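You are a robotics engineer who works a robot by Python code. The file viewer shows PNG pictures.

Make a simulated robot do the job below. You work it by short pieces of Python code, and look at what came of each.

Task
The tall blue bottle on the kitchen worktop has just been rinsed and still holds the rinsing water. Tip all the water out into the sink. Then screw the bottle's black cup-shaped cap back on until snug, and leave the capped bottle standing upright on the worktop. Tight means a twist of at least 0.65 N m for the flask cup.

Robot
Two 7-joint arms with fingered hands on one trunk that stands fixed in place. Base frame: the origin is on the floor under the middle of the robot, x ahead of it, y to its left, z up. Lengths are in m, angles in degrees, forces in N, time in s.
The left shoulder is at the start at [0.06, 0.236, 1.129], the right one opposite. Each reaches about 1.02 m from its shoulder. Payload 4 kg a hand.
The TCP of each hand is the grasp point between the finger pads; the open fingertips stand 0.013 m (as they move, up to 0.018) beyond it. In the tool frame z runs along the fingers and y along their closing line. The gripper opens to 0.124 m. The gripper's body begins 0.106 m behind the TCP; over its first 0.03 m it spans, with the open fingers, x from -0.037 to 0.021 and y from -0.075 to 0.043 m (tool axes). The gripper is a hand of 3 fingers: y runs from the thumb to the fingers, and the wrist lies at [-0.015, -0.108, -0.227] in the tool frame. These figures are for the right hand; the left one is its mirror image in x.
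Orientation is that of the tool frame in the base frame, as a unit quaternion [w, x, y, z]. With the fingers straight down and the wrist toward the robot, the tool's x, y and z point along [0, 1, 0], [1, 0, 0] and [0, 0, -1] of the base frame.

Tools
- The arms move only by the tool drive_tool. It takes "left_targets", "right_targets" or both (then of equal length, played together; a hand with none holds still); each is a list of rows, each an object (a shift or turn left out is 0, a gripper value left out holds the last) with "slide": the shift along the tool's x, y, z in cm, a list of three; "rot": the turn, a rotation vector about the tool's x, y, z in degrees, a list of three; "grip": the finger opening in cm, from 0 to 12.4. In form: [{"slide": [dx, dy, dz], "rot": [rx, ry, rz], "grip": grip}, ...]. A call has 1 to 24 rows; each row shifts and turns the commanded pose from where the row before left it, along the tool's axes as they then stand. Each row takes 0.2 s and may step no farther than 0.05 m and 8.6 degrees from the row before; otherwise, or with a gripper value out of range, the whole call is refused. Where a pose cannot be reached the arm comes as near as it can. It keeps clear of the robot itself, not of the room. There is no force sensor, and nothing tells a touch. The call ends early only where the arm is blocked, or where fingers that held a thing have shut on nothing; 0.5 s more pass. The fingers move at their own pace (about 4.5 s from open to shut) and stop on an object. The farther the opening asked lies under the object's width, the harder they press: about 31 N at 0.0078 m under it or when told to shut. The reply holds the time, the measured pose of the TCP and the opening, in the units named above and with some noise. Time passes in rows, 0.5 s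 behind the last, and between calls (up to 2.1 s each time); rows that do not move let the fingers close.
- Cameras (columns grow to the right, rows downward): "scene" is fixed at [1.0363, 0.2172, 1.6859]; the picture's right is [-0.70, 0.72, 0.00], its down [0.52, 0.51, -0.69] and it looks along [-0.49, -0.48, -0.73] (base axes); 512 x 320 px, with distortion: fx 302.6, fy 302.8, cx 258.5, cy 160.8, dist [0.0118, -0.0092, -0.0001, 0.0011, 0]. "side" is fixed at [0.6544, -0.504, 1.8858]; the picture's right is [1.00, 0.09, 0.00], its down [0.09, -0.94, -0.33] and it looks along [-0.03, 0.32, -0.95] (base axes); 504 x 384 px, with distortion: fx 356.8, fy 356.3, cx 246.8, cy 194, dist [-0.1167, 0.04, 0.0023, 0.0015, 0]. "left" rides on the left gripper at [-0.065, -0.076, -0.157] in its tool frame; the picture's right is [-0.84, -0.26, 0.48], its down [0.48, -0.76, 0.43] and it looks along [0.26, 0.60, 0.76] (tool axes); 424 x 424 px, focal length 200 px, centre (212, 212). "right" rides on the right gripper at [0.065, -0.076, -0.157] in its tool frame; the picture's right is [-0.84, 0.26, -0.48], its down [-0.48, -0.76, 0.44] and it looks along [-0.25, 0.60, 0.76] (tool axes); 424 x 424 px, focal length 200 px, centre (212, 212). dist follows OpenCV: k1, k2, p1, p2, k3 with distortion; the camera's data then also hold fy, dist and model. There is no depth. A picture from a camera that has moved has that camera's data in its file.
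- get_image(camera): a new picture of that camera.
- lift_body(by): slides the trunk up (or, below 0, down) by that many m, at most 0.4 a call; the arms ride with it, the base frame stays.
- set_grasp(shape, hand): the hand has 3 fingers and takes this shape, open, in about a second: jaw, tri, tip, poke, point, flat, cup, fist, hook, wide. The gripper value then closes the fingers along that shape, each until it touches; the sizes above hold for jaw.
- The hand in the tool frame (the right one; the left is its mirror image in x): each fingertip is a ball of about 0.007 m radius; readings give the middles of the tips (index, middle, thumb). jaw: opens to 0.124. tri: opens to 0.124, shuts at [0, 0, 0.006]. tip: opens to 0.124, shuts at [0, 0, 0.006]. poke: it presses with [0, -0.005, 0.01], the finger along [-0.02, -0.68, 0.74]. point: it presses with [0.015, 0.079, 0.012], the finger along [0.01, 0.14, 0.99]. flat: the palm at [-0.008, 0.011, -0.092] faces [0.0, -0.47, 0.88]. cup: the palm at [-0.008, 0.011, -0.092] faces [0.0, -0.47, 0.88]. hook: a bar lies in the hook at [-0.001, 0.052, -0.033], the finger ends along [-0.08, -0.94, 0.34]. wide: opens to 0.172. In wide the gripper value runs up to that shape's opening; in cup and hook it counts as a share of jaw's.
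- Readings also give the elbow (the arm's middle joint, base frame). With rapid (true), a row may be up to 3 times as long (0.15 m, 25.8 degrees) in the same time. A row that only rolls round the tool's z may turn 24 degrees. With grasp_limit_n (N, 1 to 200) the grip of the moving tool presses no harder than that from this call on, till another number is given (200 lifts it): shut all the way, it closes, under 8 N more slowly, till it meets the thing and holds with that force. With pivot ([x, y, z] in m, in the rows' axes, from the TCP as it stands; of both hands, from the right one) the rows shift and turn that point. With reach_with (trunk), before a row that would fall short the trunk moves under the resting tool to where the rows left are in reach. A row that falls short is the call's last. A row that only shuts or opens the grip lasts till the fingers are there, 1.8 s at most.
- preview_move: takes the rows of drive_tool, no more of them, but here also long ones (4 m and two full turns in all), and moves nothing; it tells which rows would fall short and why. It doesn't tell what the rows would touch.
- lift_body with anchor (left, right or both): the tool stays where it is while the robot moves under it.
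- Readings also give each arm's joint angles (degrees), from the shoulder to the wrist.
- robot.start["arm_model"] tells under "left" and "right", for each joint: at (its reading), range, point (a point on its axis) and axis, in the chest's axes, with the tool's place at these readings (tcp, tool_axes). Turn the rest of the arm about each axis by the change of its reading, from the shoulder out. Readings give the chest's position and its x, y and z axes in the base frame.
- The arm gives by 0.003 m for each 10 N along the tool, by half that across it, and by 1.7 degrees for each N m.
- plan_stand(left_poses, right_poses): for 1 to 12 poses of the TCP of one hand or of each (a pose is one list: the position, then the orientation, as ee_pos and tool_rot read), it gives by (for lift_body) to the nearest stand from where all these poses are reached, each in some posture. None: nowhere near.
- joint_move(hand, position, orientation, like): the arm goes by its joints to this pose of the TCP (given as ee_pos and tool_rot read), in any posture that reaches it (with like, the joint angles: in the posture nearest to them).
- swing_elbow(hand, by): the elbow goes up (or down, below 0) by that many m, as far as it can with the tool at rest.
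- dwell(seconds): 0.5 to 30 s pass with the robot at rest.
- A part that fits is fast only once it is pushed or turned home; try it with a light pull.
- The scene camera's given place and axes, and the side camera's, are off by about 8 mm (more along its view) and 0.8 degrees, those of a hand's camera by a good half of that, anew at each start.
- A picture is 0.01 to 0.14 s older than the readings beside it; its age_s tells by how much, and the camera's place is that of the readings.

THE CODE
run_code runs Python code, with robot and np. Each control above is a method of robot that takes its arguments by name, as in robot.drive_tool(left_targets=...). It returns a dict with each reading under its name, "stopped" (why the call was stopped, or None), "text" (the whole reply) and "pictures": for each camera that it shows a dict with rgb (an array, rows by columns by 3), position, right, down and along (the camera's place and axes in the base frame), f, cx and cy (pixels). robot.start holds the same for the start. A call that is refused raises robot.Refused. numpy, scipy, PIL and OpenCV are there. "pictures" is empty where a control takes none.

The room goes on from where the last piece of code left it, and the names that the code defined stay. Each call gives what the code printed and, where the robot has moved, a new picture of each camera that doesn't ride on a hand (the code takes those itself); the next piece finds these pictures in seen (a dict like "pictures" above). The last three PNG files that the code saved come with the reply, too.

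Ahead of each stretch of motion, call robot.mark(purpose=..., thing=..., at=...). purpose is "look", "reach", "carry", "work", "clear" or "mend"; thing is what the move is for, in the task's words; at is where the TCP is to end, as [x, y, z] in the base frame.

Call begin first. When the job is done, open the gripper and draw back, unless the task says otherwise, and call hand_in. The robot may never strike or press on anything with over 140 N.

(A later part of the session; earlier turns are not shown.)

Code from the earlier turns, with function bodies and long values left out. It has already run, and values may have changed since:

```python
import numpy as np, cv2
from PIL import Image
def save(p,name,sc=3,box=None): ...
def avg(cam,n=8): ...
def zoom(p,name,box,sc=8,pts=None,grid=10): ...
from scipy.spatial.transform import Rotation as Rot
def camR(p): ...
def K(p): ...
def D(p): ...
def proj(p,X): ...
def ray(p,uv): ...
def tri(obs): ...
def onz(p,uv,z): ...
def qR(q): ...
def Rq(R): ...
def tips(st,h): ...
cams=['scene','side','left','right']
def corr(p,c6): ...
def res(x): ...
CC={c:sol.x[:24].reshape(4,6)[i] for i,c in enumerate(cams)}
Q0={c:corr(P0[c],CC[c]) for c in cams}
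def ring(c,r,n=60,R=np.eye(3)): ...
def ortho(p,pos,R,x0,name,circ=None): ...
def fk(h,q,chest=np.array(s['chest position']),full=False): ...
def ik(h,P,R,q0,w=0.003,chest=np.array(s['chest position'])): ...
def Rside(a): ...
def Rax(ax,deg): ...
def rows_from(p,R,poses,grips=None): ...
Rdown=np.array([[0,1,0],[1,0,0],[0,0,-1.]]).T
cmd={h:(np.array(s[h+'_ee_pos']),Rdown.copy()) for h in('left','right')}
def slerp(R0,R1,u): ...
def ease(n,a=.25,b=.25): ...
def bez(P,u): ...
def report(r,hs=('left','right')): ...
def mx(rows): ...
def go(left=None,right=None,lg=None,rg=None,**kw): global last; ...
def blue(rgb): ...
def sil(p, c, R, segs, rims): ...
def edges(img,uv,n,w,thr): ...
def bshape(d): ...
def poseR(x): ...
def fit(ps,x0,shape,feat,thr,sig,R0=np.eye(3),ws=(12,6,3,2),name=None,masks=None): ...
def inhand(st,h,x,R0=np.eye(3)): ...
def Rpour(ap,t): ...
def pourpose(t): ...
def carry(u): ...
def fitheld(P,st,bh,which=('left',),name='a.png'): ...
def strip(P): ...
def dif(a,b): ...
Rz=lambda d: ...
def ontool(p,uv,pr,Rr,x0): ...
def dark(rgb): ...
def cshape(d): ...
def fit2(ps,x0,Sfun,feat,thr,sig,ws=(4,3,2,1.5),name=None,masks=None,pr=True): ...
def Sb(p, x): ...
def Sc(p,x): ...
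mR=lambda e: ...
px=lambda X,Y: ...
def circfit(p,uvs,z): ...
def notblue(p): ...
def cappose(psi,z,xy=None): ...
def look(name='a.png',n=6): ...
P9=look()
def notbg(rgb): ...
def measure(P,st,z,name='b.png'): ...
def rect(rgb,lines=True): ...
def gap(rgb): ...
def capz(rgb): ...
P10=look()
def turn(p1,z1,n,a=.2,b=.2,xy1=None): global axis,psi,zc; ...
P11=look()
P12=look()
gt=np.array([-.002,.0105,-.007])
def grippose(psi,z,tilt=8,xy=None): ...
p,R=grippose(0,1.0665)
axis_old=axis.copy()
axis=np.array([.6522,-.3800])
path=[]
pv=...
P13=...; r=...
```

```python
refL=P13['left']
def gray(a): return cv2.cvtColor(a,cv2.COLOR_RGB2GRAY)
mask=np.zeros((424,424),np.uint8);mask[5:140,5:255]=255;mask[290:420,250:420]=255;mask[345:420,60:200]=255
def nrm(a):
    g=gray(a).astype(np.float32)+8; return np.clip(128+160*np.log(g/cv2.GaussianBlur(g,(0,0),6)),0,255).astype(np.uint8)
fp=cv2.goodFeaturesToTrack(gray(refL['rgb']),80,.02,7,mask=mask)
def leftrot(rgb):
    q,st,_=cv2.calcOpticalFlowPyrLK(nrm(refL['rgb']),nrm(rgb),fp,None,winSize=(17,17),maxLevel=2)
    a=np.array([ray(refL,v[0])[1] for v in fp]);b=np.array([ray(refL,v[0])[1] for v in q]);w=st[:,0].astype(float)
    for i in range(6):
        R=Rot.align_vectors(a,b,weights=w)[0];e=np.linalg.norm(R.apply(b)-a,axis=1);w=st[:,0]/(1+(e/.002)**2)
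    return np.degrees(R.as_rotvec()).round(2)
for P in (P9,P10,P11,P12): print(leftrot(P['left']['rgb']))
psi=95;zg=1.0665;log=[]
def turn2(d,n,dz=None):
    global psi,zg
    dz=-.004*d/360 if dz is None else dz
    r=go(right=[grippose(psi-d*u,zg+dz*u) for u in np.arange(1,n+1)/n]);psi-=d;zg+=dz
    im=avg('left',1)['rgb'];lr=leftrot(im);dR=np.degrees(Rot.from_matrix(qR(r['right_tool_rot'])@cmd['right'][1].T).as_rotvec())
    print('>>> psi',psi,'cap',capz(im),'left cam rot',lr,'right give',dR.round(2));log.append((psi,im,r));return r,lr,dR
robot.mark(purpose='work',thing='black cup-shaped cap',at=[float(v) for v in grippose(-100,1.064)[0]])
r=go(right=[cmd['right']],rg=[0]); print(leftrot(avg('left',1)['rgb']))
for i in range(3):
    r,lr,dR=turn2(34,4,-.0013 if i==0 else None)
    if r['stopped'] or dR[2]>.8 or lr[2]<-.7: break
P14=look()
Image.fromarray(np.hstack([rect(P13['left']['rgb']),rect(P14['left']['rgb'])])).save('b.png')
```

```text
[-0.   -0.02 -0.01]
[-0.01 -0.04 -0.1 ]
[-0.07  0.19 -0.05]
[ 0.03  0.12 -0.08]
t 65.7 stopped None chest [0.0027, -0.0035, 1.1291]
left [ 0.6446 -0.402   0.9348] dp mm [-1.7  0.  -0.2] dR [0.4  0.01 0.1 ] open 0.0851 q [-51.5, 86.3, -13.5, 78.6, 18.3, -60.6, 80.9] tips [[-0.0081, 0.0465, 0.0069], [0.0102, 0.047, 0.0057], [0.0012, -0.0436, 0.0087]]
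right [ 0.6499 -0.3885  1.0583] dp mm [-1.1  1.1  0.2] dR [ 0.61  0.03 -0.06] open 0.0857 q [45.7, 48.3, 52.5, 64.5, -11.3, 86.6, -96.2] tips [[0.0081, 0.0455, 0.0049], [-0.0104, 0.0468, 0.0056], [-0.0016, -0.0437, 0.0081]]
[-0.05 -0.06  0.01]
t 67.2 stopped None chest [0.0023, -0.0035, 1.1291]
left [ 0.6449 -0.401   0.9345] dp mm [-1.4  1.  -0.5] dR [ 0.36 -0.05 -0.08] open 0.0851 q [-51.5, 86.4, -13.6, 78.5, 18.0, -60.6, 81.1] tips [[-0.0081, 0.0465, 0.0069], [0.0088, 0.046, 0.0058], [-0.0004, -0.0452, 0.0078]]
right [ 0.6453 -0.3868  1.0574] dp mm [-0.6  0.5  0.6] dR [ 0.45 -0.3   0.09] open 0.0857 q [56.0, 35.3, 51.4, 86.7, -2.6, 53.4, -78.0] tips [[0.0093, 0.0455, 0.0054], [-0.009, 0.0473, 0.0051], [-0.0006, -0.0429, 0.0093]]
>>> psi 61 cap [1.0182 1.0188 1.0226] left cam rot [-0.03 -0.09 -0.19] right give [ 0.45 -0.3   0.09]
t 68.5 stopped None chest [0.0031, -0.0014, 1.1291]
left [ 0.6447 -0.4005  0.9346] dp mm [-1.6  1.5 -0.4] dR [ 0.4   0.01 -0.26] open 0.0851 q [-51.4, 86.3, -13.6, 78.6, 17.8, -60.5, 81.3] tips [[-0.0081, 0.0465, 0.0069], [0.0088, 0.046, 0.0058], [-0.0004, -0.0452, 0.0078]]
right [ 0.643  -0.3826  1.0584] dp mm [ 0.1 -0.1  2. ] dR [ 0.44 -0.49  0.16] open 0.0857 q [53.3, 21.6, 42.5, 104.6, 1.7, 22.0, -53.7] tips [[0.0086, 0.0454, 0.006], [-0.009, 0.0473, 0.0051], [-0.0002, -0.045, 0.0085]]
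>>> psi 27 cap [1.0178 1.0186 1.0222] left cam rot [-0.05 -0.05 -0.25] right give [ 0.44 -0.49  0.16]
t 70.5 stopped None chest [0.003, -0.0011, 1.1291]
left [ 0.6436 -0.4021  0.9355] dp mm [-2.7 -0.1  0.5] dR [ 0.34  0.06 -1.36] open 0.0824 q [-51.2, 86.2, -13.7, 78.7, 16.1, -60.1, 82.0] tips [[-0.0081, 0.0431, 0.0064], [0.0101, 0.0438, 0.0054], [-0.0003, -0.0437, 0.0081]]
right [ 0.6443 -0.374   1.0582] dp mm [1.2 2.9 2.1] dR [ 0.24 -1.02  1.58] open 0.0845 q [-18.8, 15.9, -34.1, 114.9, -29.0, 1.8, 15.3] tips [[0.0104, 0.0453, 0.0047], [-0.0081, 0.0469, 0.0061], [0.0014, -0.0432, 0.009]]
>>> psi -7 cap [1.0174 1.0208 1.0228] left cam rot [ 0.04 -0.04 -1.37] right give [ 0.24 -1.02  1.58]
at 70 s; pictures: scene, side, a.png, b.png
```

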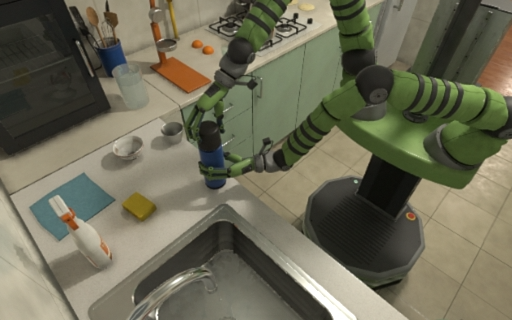

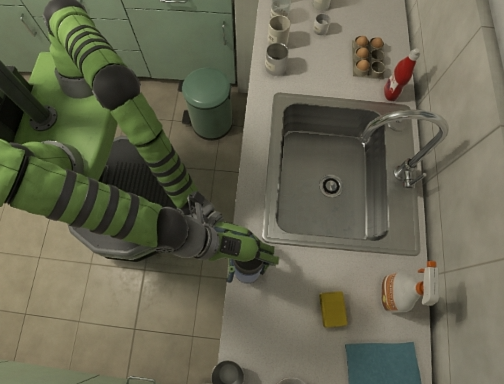

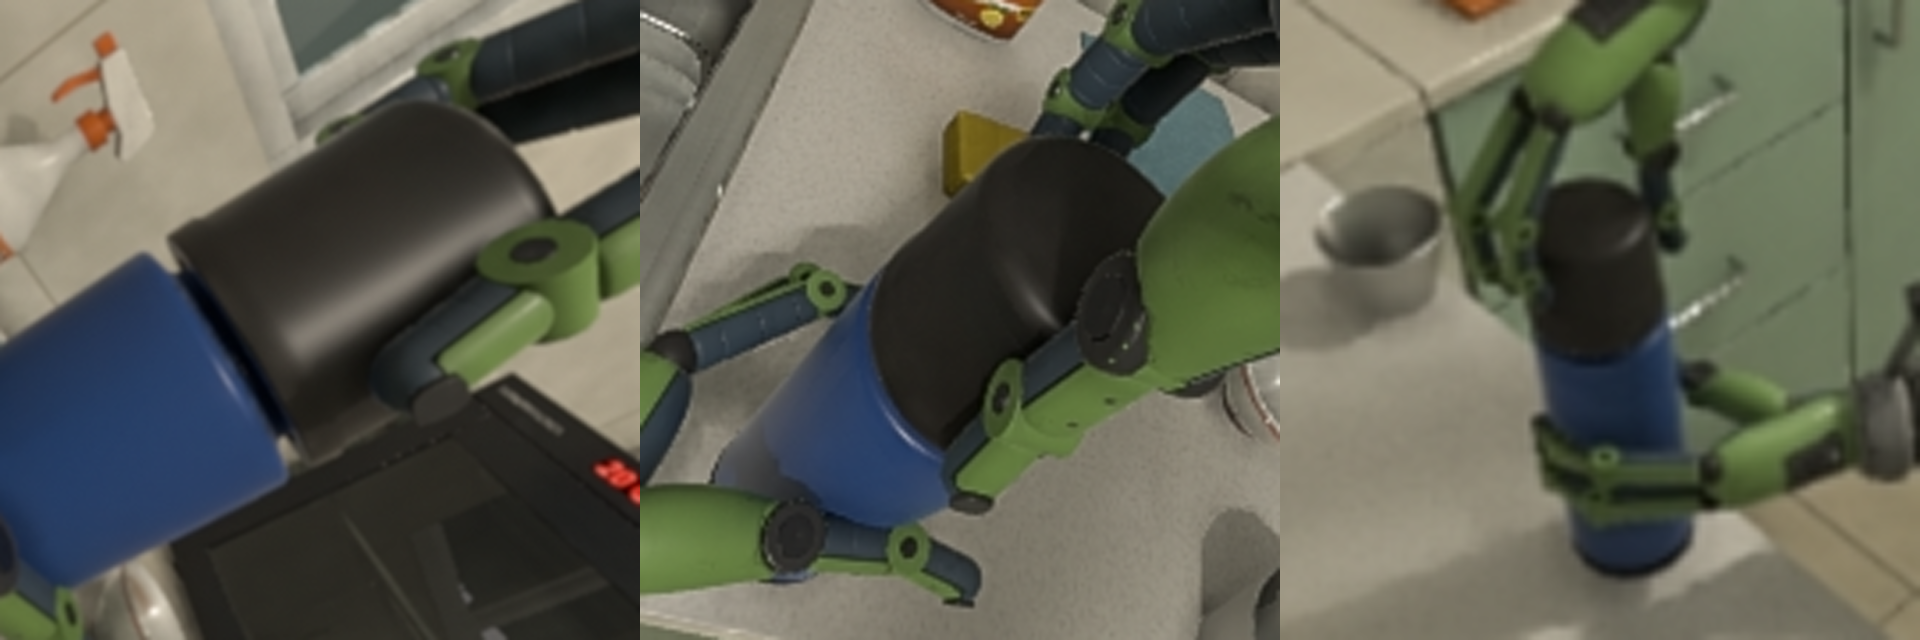

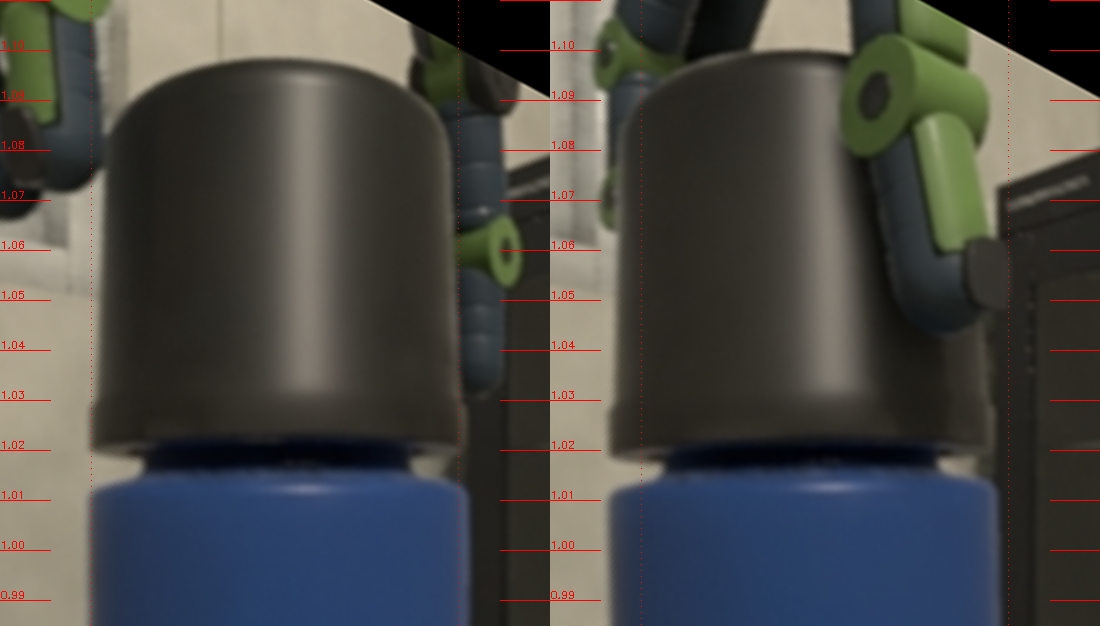

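```python
robot.mark(purpose='work',thing='black cup-shaped cap',at=[float(v) for v in grippose(psi-6,zg)[0]])
axis=axis+[.0008,.0015]
r,lr,dR=turn2(6,3,0)
P15=look();s15=r
Image.fromarray(np.hstack([rect(P14['left']['rgb']),rect(P15['left']['rgb'])])).save('b.png')
def Sbody(p,x): return sil(p,x[:3],poseR(x),[(.015,.0368,.183,.0368,40)],[])
def Sall(p,x): return sil(p,x[:3],poseR(x),[(.015,.0368,.183,.0368,40)],[])
for nm,P in (('13',P13),('14',P14),('15',P15)):
    x=fit2([P['left'],P['scene'],P['right']],[.651,-.38,.82,0,0],Sbody,blue,6,[.01,.01,1e-5,.05,.05],ws=(6,4,2,1.5),pr=False,name='c.png');print(nm,x[:3],np.degrees(x[3:]))
```

```text
t 71.7 stopped None chest [0.0032, -0.001, 1.1292]
left [ 0.6434 -0.402   0.9352] dp mm [-2.9  0.   0.2] dR [ 0.48  0.26 -1.76] open 0.082 q [-51.1, 86.1, -13.7, 78.8, 15.8, -59.9, 82.2] tips [[-0.0081, 0.0431, 0.0064], [0.0101, 0.0438, 0.0054], [0.0011, -0.0466, 0.0066]]
right [ 0.6449 -0.3718  1.0578] dp mm [0.6 2.6 1.7] dR [ 0.15 -1.15  2.03] open 0.0835 q [-34.0, 19.9, -50.7, 115.7, -26.5, 0.2, 21.4] tips [[0.009, 0.0427, 0.0053], [-0.0081, 0.0469, 0.0061], [-0.0012, -0.0455, 0.0074]]
>>> psi -13 cap [1.0178 1.0206 1.0232] left cam rot [ 0.14  0.09 -1.58] right give [ 0.15 -1.15  2.03]
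13 [ 0.6529 -0.3821  0.82  ] [-0.185  -0.2822]
14 [ 0.6522 -0.3839  0.82  ] [-2.2496 -0.6688]
15 [ 0.6513 -0.383   0.82  ] [-1.397  -0.7729]
at 72 s; pictures: scene, side, a.png, b.png, c.png
```

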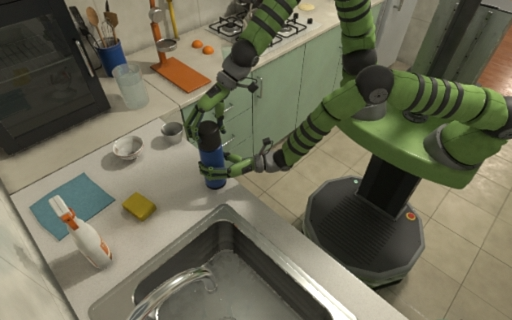

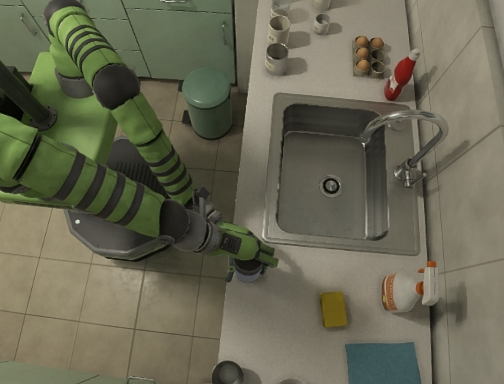

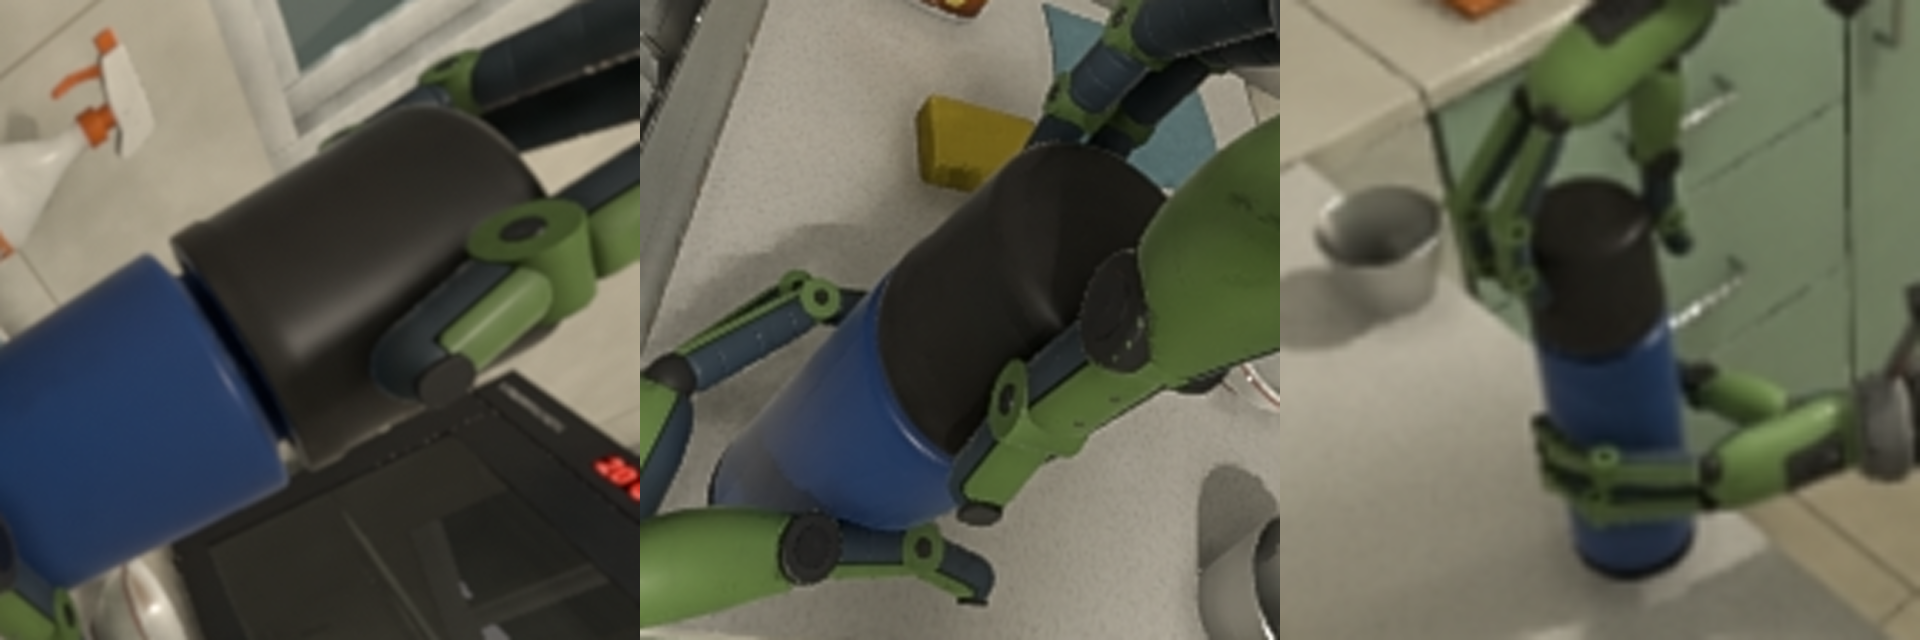

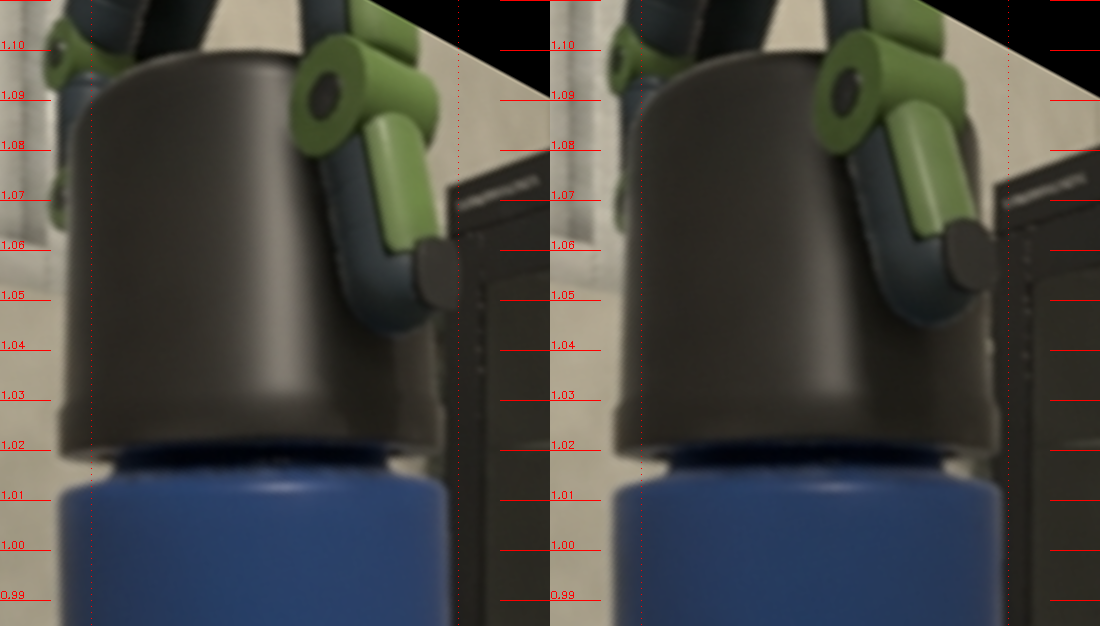

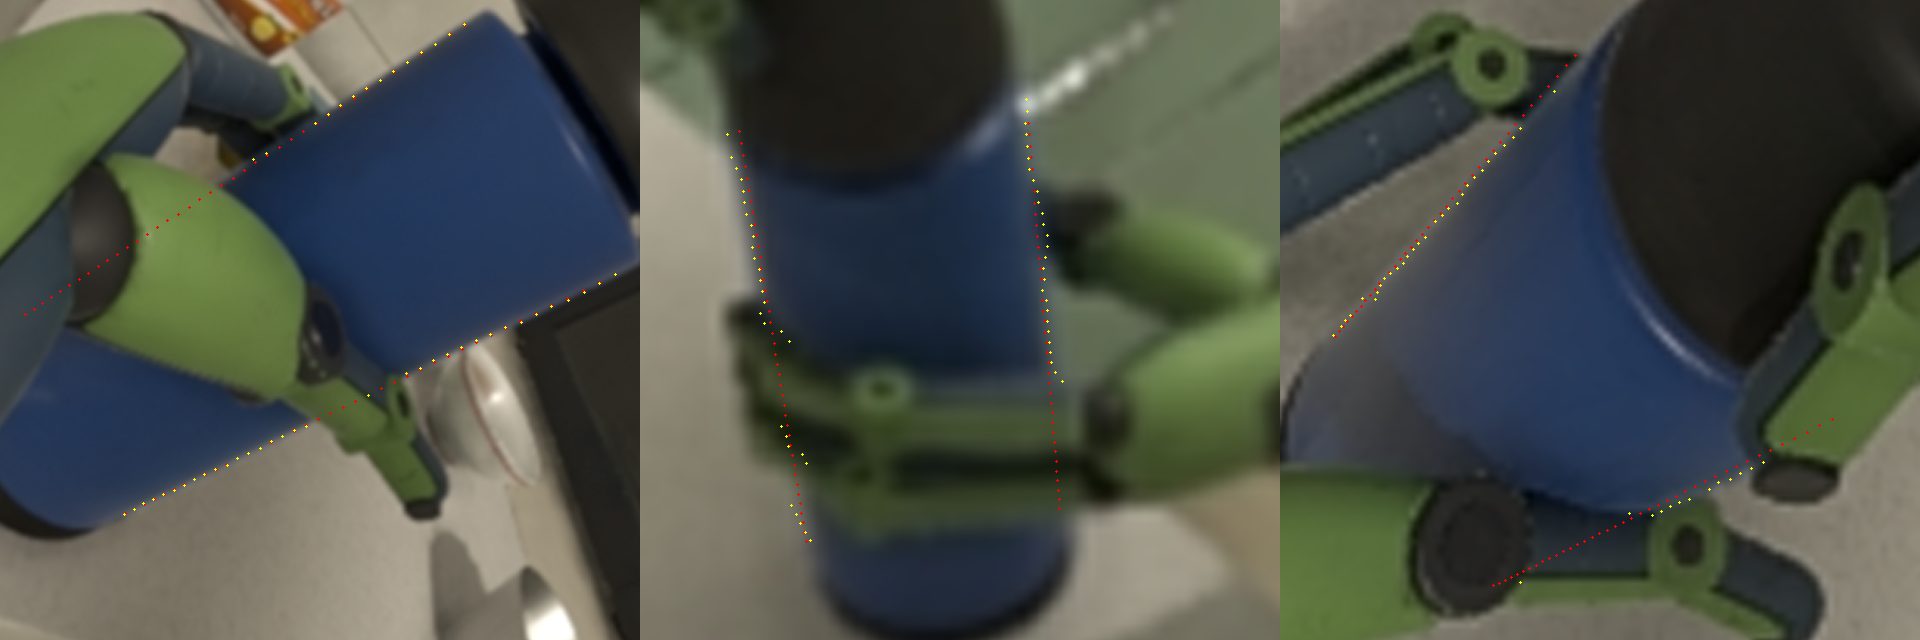

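```python
p0,R0=cmd['right'];pe=np.array([.56,-.45,1.22])
path=[(bez([p0,p0+[0,0,.08],p0+[0,0,.15],pe],u),slerp(R0,Rdown,u*u)) for u in ease(9,.3,.3)]
print(mx(rows_from(p0,R0,path)),robot.preview_move(right_targets=rows_from(p0,R0,path))['text'])
robot.mark(purpose='clear',thing='black cup-shaped cap',at=[float(v) for v in pe])
r=go(right=[cmd['right']]+path,rg=[11.5]+[None]*9)
P16={c:corr(avg(c,6),CC[c]) for c in cams};s16=r
x=fit2([P16['left'],P16['scene'],P16['right']],[.651,-.38,.82,0,0],Sbody,blue,6,[.01,.01,1e-5,.05,.05],ws=(6,4,2,1.5),pr=False,name='c.png');print(x[:3],np.degrees(x[3:]),inhand(r,'left',x))
zoom(P16['side'],'b.png',(190,210,320,360),6)
```

```text
(np.float64(3.58), np.float64(3.61)) every row is in reach
right fingertips at the last pose, as now bent (base frame): [[0.602, -0.44, 1.216], [0.606, -0.457, 1.215], [0.514, -0.45, 1.213]]
t 75.3 stopped None chest [0.0029, -0.0014, 1.129]
left [ 0.6461 -0.4002  0.9358] dp mm [-0.2  1.8  0.8] dR [ 0.16  0.09 -0.01] open 0.0825 q [-51.3, 86.5, -13.5, 78.3, 17.9, -60.5, 81.3] tips [[-0.0079, 0.0445, 0.0059], [0.0084, 0.0444, 0.0056], [0.0002, -0.0427, 0.007]]
right [ 0.5591 -0.4484  1.2222] dp mm [-0.9  1.6  2.2] dR [0.16 0.   0.32] open 0.1151 q [-24.4, -1.8, -38.0, 100.4, -12.1, 40.6, -14.8] tips [[0.0079, 0.0638, 0.005], [-0.0092, 0.0651, 0.004], [-0.0004, -0.0652, 0.0032]]
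[ 0.6536 -0.3806  0.82  ] [-1.3898 -0.6823] (array([ 0.1158,  0.0138, -0.0155]), array([[-0.0134,  0.027 , -0.9995],
       [ 0.9397,  0.3419, -0.0034],
       [ 0.3416, -0.9393, -0.03  ]]))
at 75 s; pictures: scene, side, c.png, b.png
```

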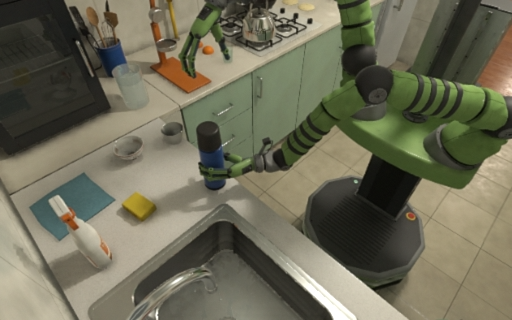

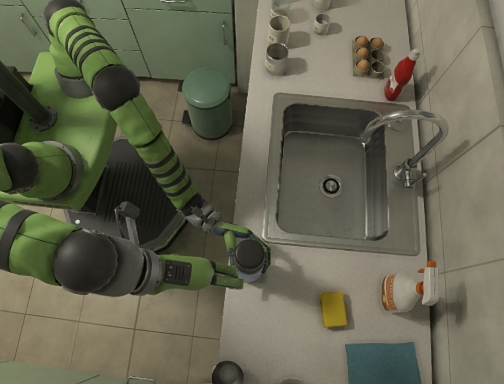

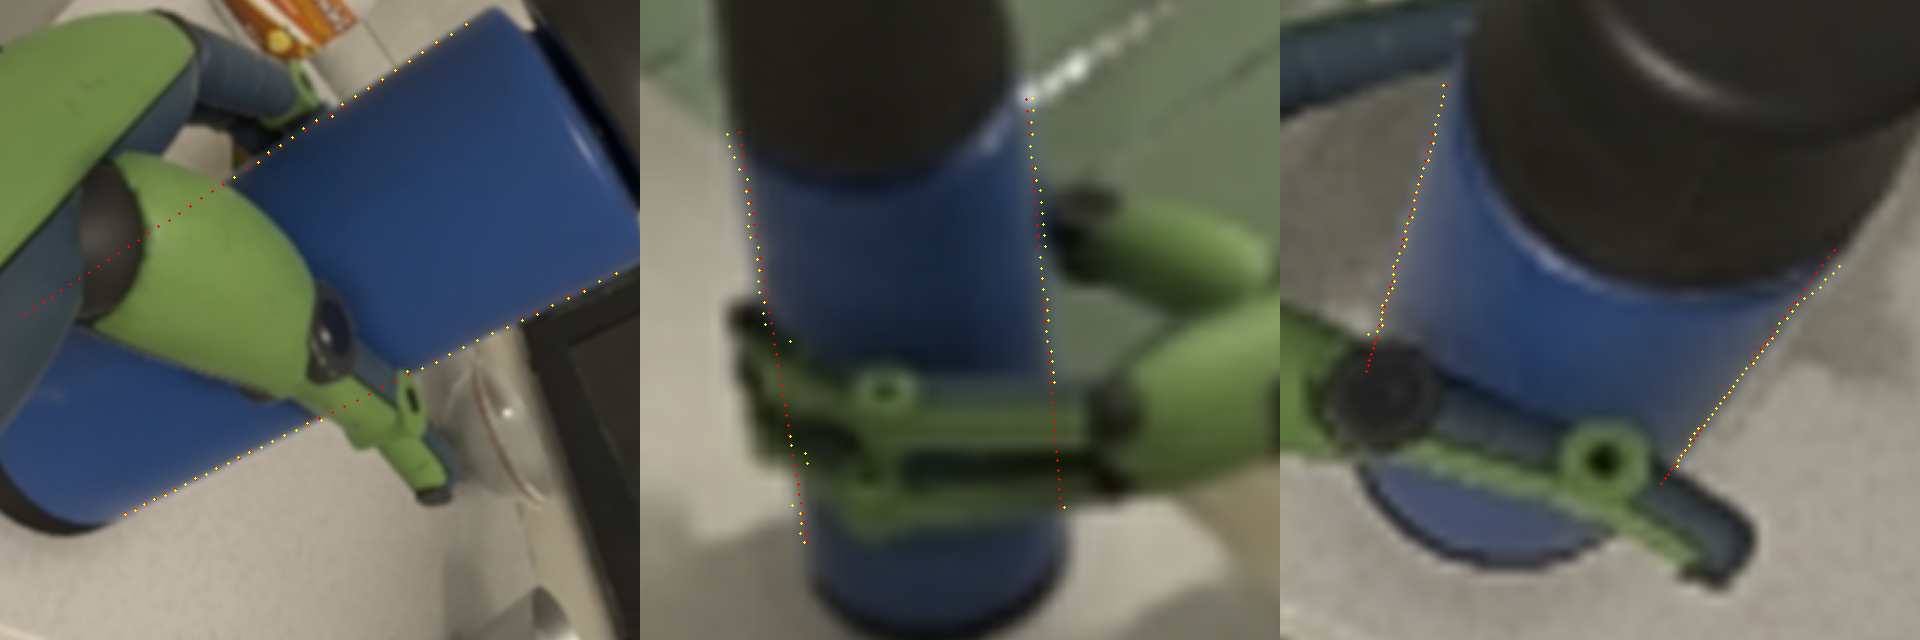

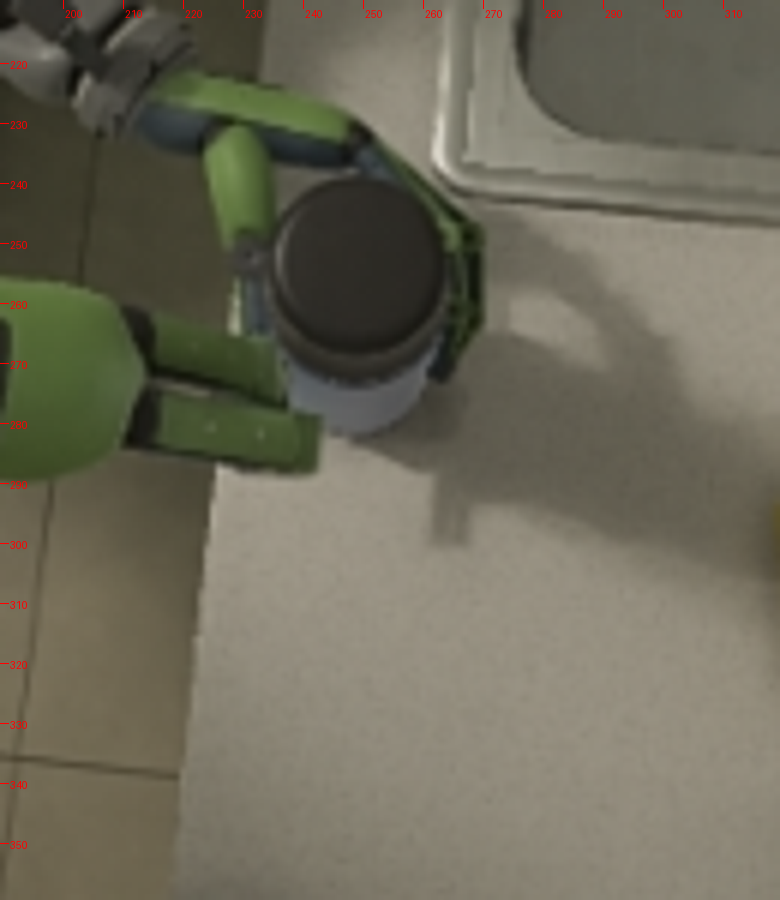

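```python
p0,R0=cmd['left'];pe=p0+R0@[-.05,0,-.16]
path=[(bez([p0,p0+R0@[0,.018,-.07],pe],u),R0) for u in ease(8,.35,.3)]
print(mx(rows_from(p0,R0,path)),robot.preview_move(left_targets=rows_from(p0,R0,path))['text'])
robot.mark(purpose='clear',thing='tall blue bottle',at=[float(v) for v in pe])
r=go(left=[cmd['left']]+path,lg=[12.4]+[None]*8)
P17={c:corr(avg(c,6),CC[c]) for c in cams}
x=fit2([P17['left'],P17['scene'],P17['right']],[.652,-.379,.82,0,0],Sbody,blue,6,[.01,.01,1e-5,.05,.05],ws=(6,4,2,1.5),pr=False);print(x[:3],np.degrees(x[3:]))
zoom(P17['left'],'a.png',(0,0,424,424),3,grid=0)
Image.fromarray(np.vstack([cv2.resize(dif(Q0['side'],P17['side']),(1008,768)),cv2.resize(dif(Q0['scene'],P17['scene']),(1008,630))])).save('b.png')
save(P17['scene'],'c.png')
```

```text
(np.float64(3.44), np.float64(0.0)) every row is in reach
left fingertips at the last pose, as now bent (base frame): [[0.634, -0.241, 0.993], [0.634, -0.241, 0.976], [0.553, -0.272, 0.985]]
t 79.3 stopped None chest [0.0017, -0.0014, 1.1282]
left [ 0.5902 -0.2501  0.9848] dp mm [-1.4  1.6 -0.2] dR [ 0.29 -0.01 -0.01] open 0.1206 q [-50.9, 69.5, -18.1, 112.8, 9.2, -77.2, 90.0] tips [[-0.0088, 0.0693, 0.005], [0.009, 0.0695, 0.0054], [-0.0003, -0.0683, 0.0016]]
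right [ 0.559  -0.4488  1.2223] dp mm [-1.   1.2  2.3] dR [0.16 0.16 0.16] open 0.1151 q [-24.3, -1.7, -38.1, 100.1, -12.0, 40.9, -14.8] tips [[0.0079, 0.0638, 0.005], [-0.0092, 0.0651, 0.004], [-0.0004, -0.0652, 0.0032]]
[ 0.6542 -0.3766  0.82  ] [ 0.1062 -0.2544]
at 79 s; pictures: scene, side, a.png, b.png, c.png
```

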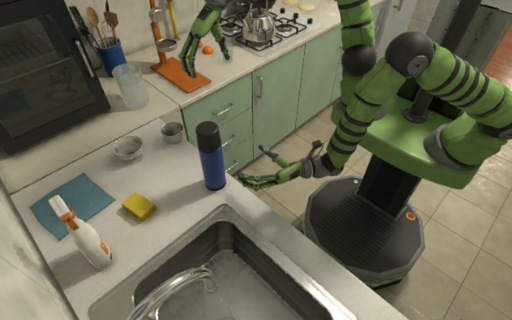

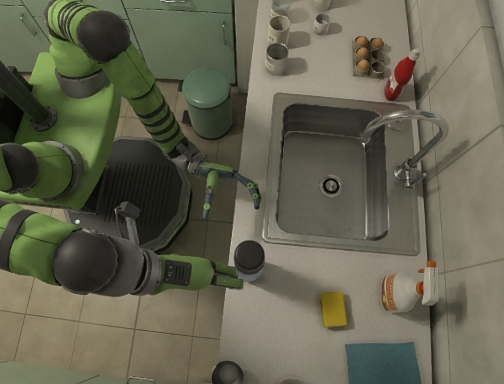

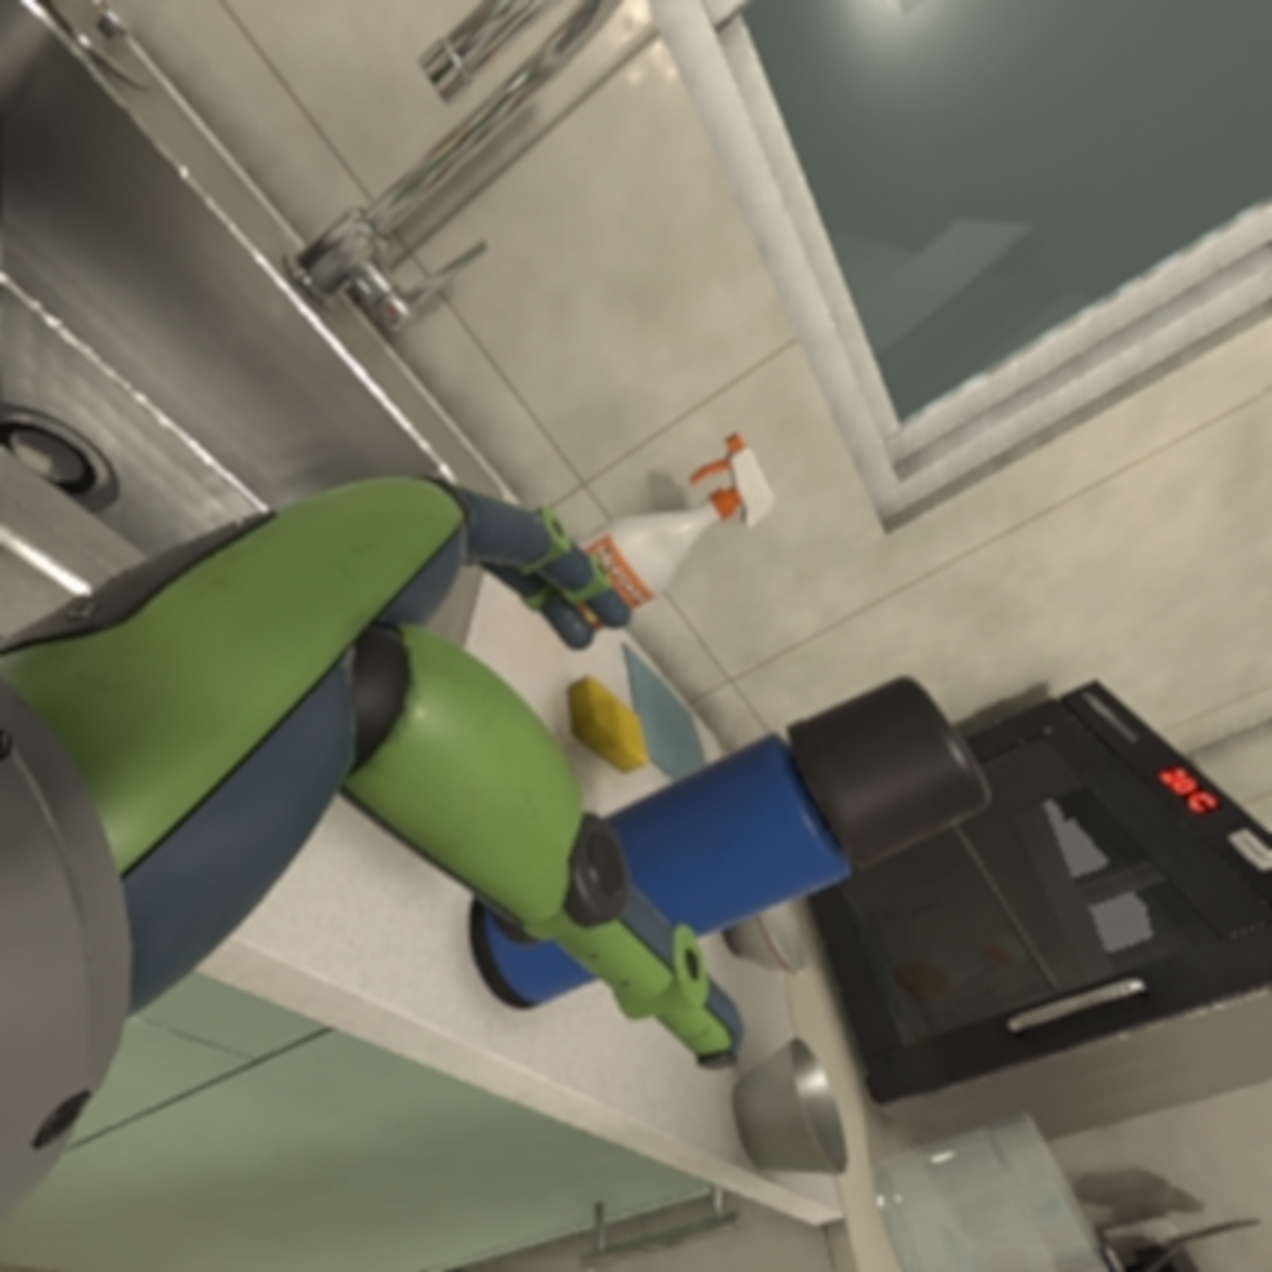

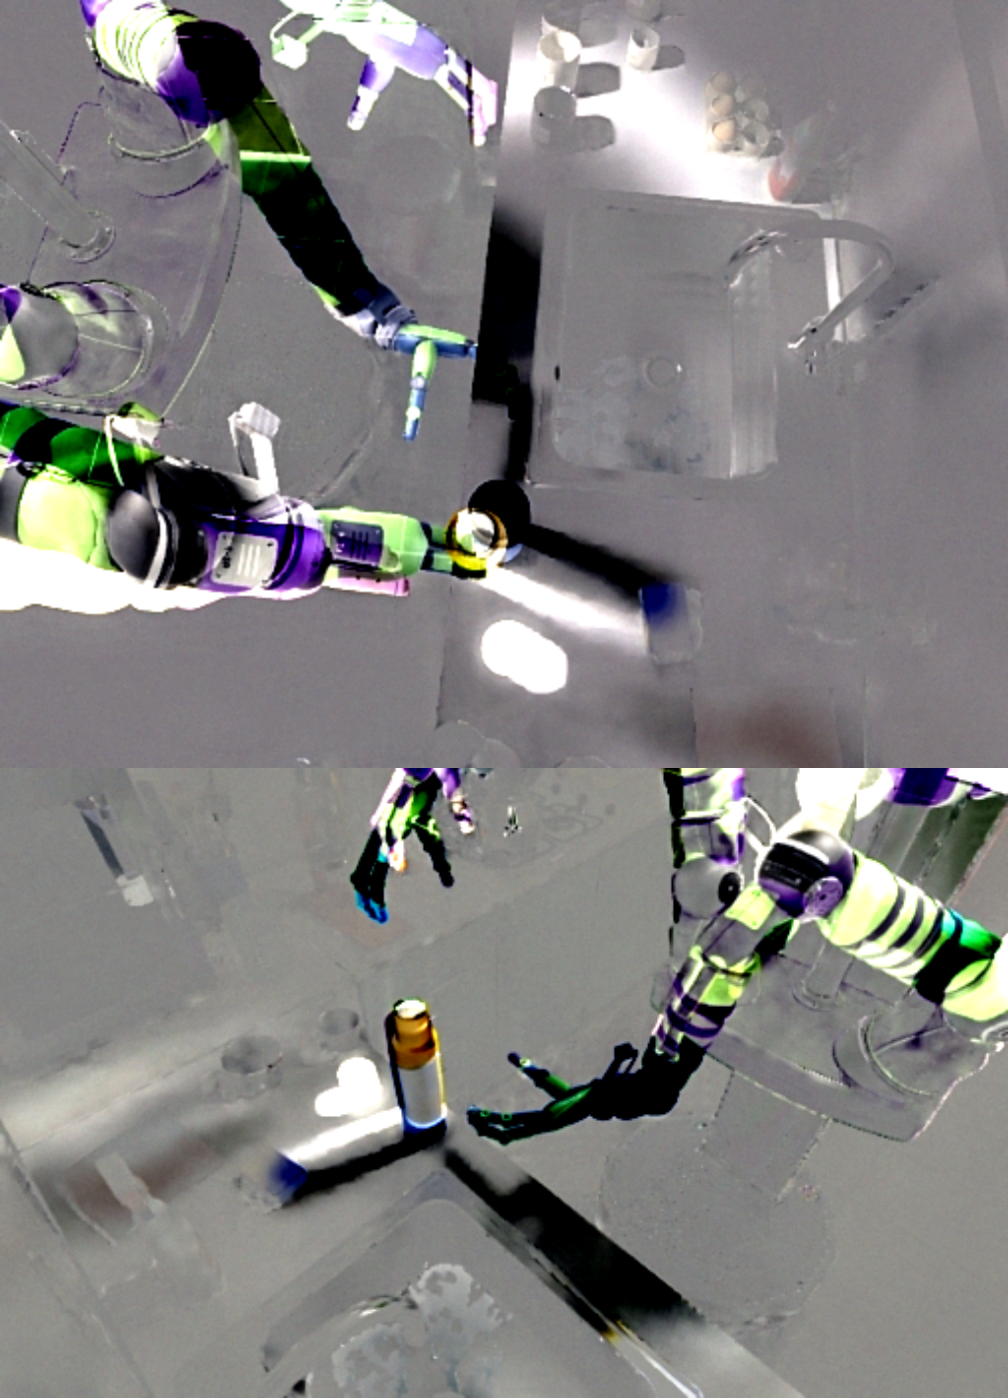

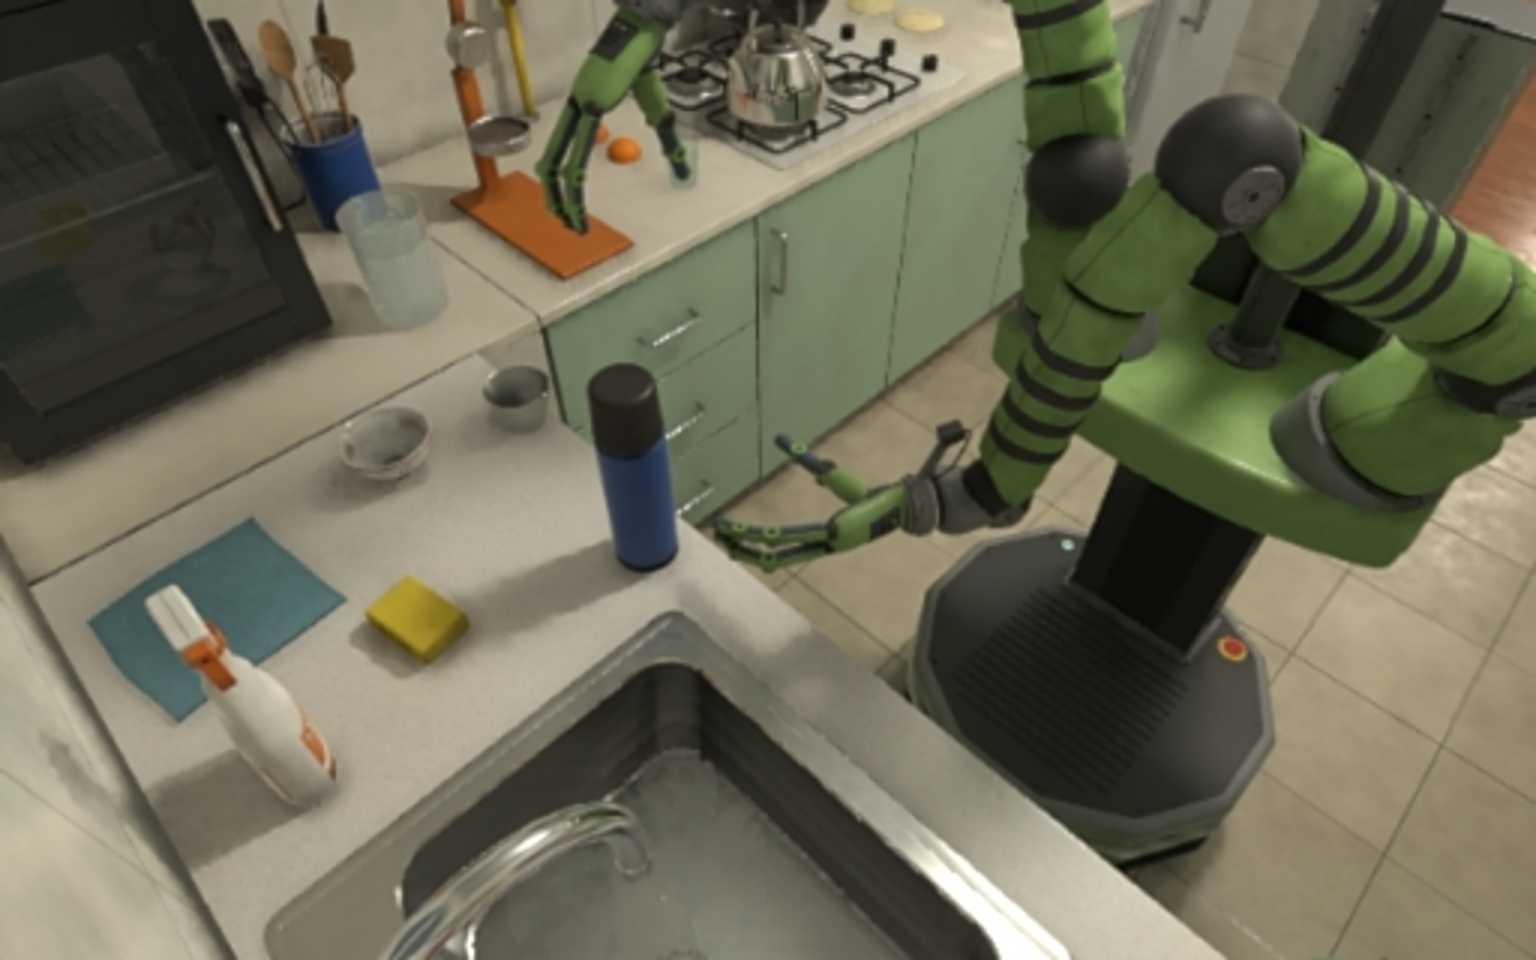

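Request:
hand_in()

```text
Handed in.
```

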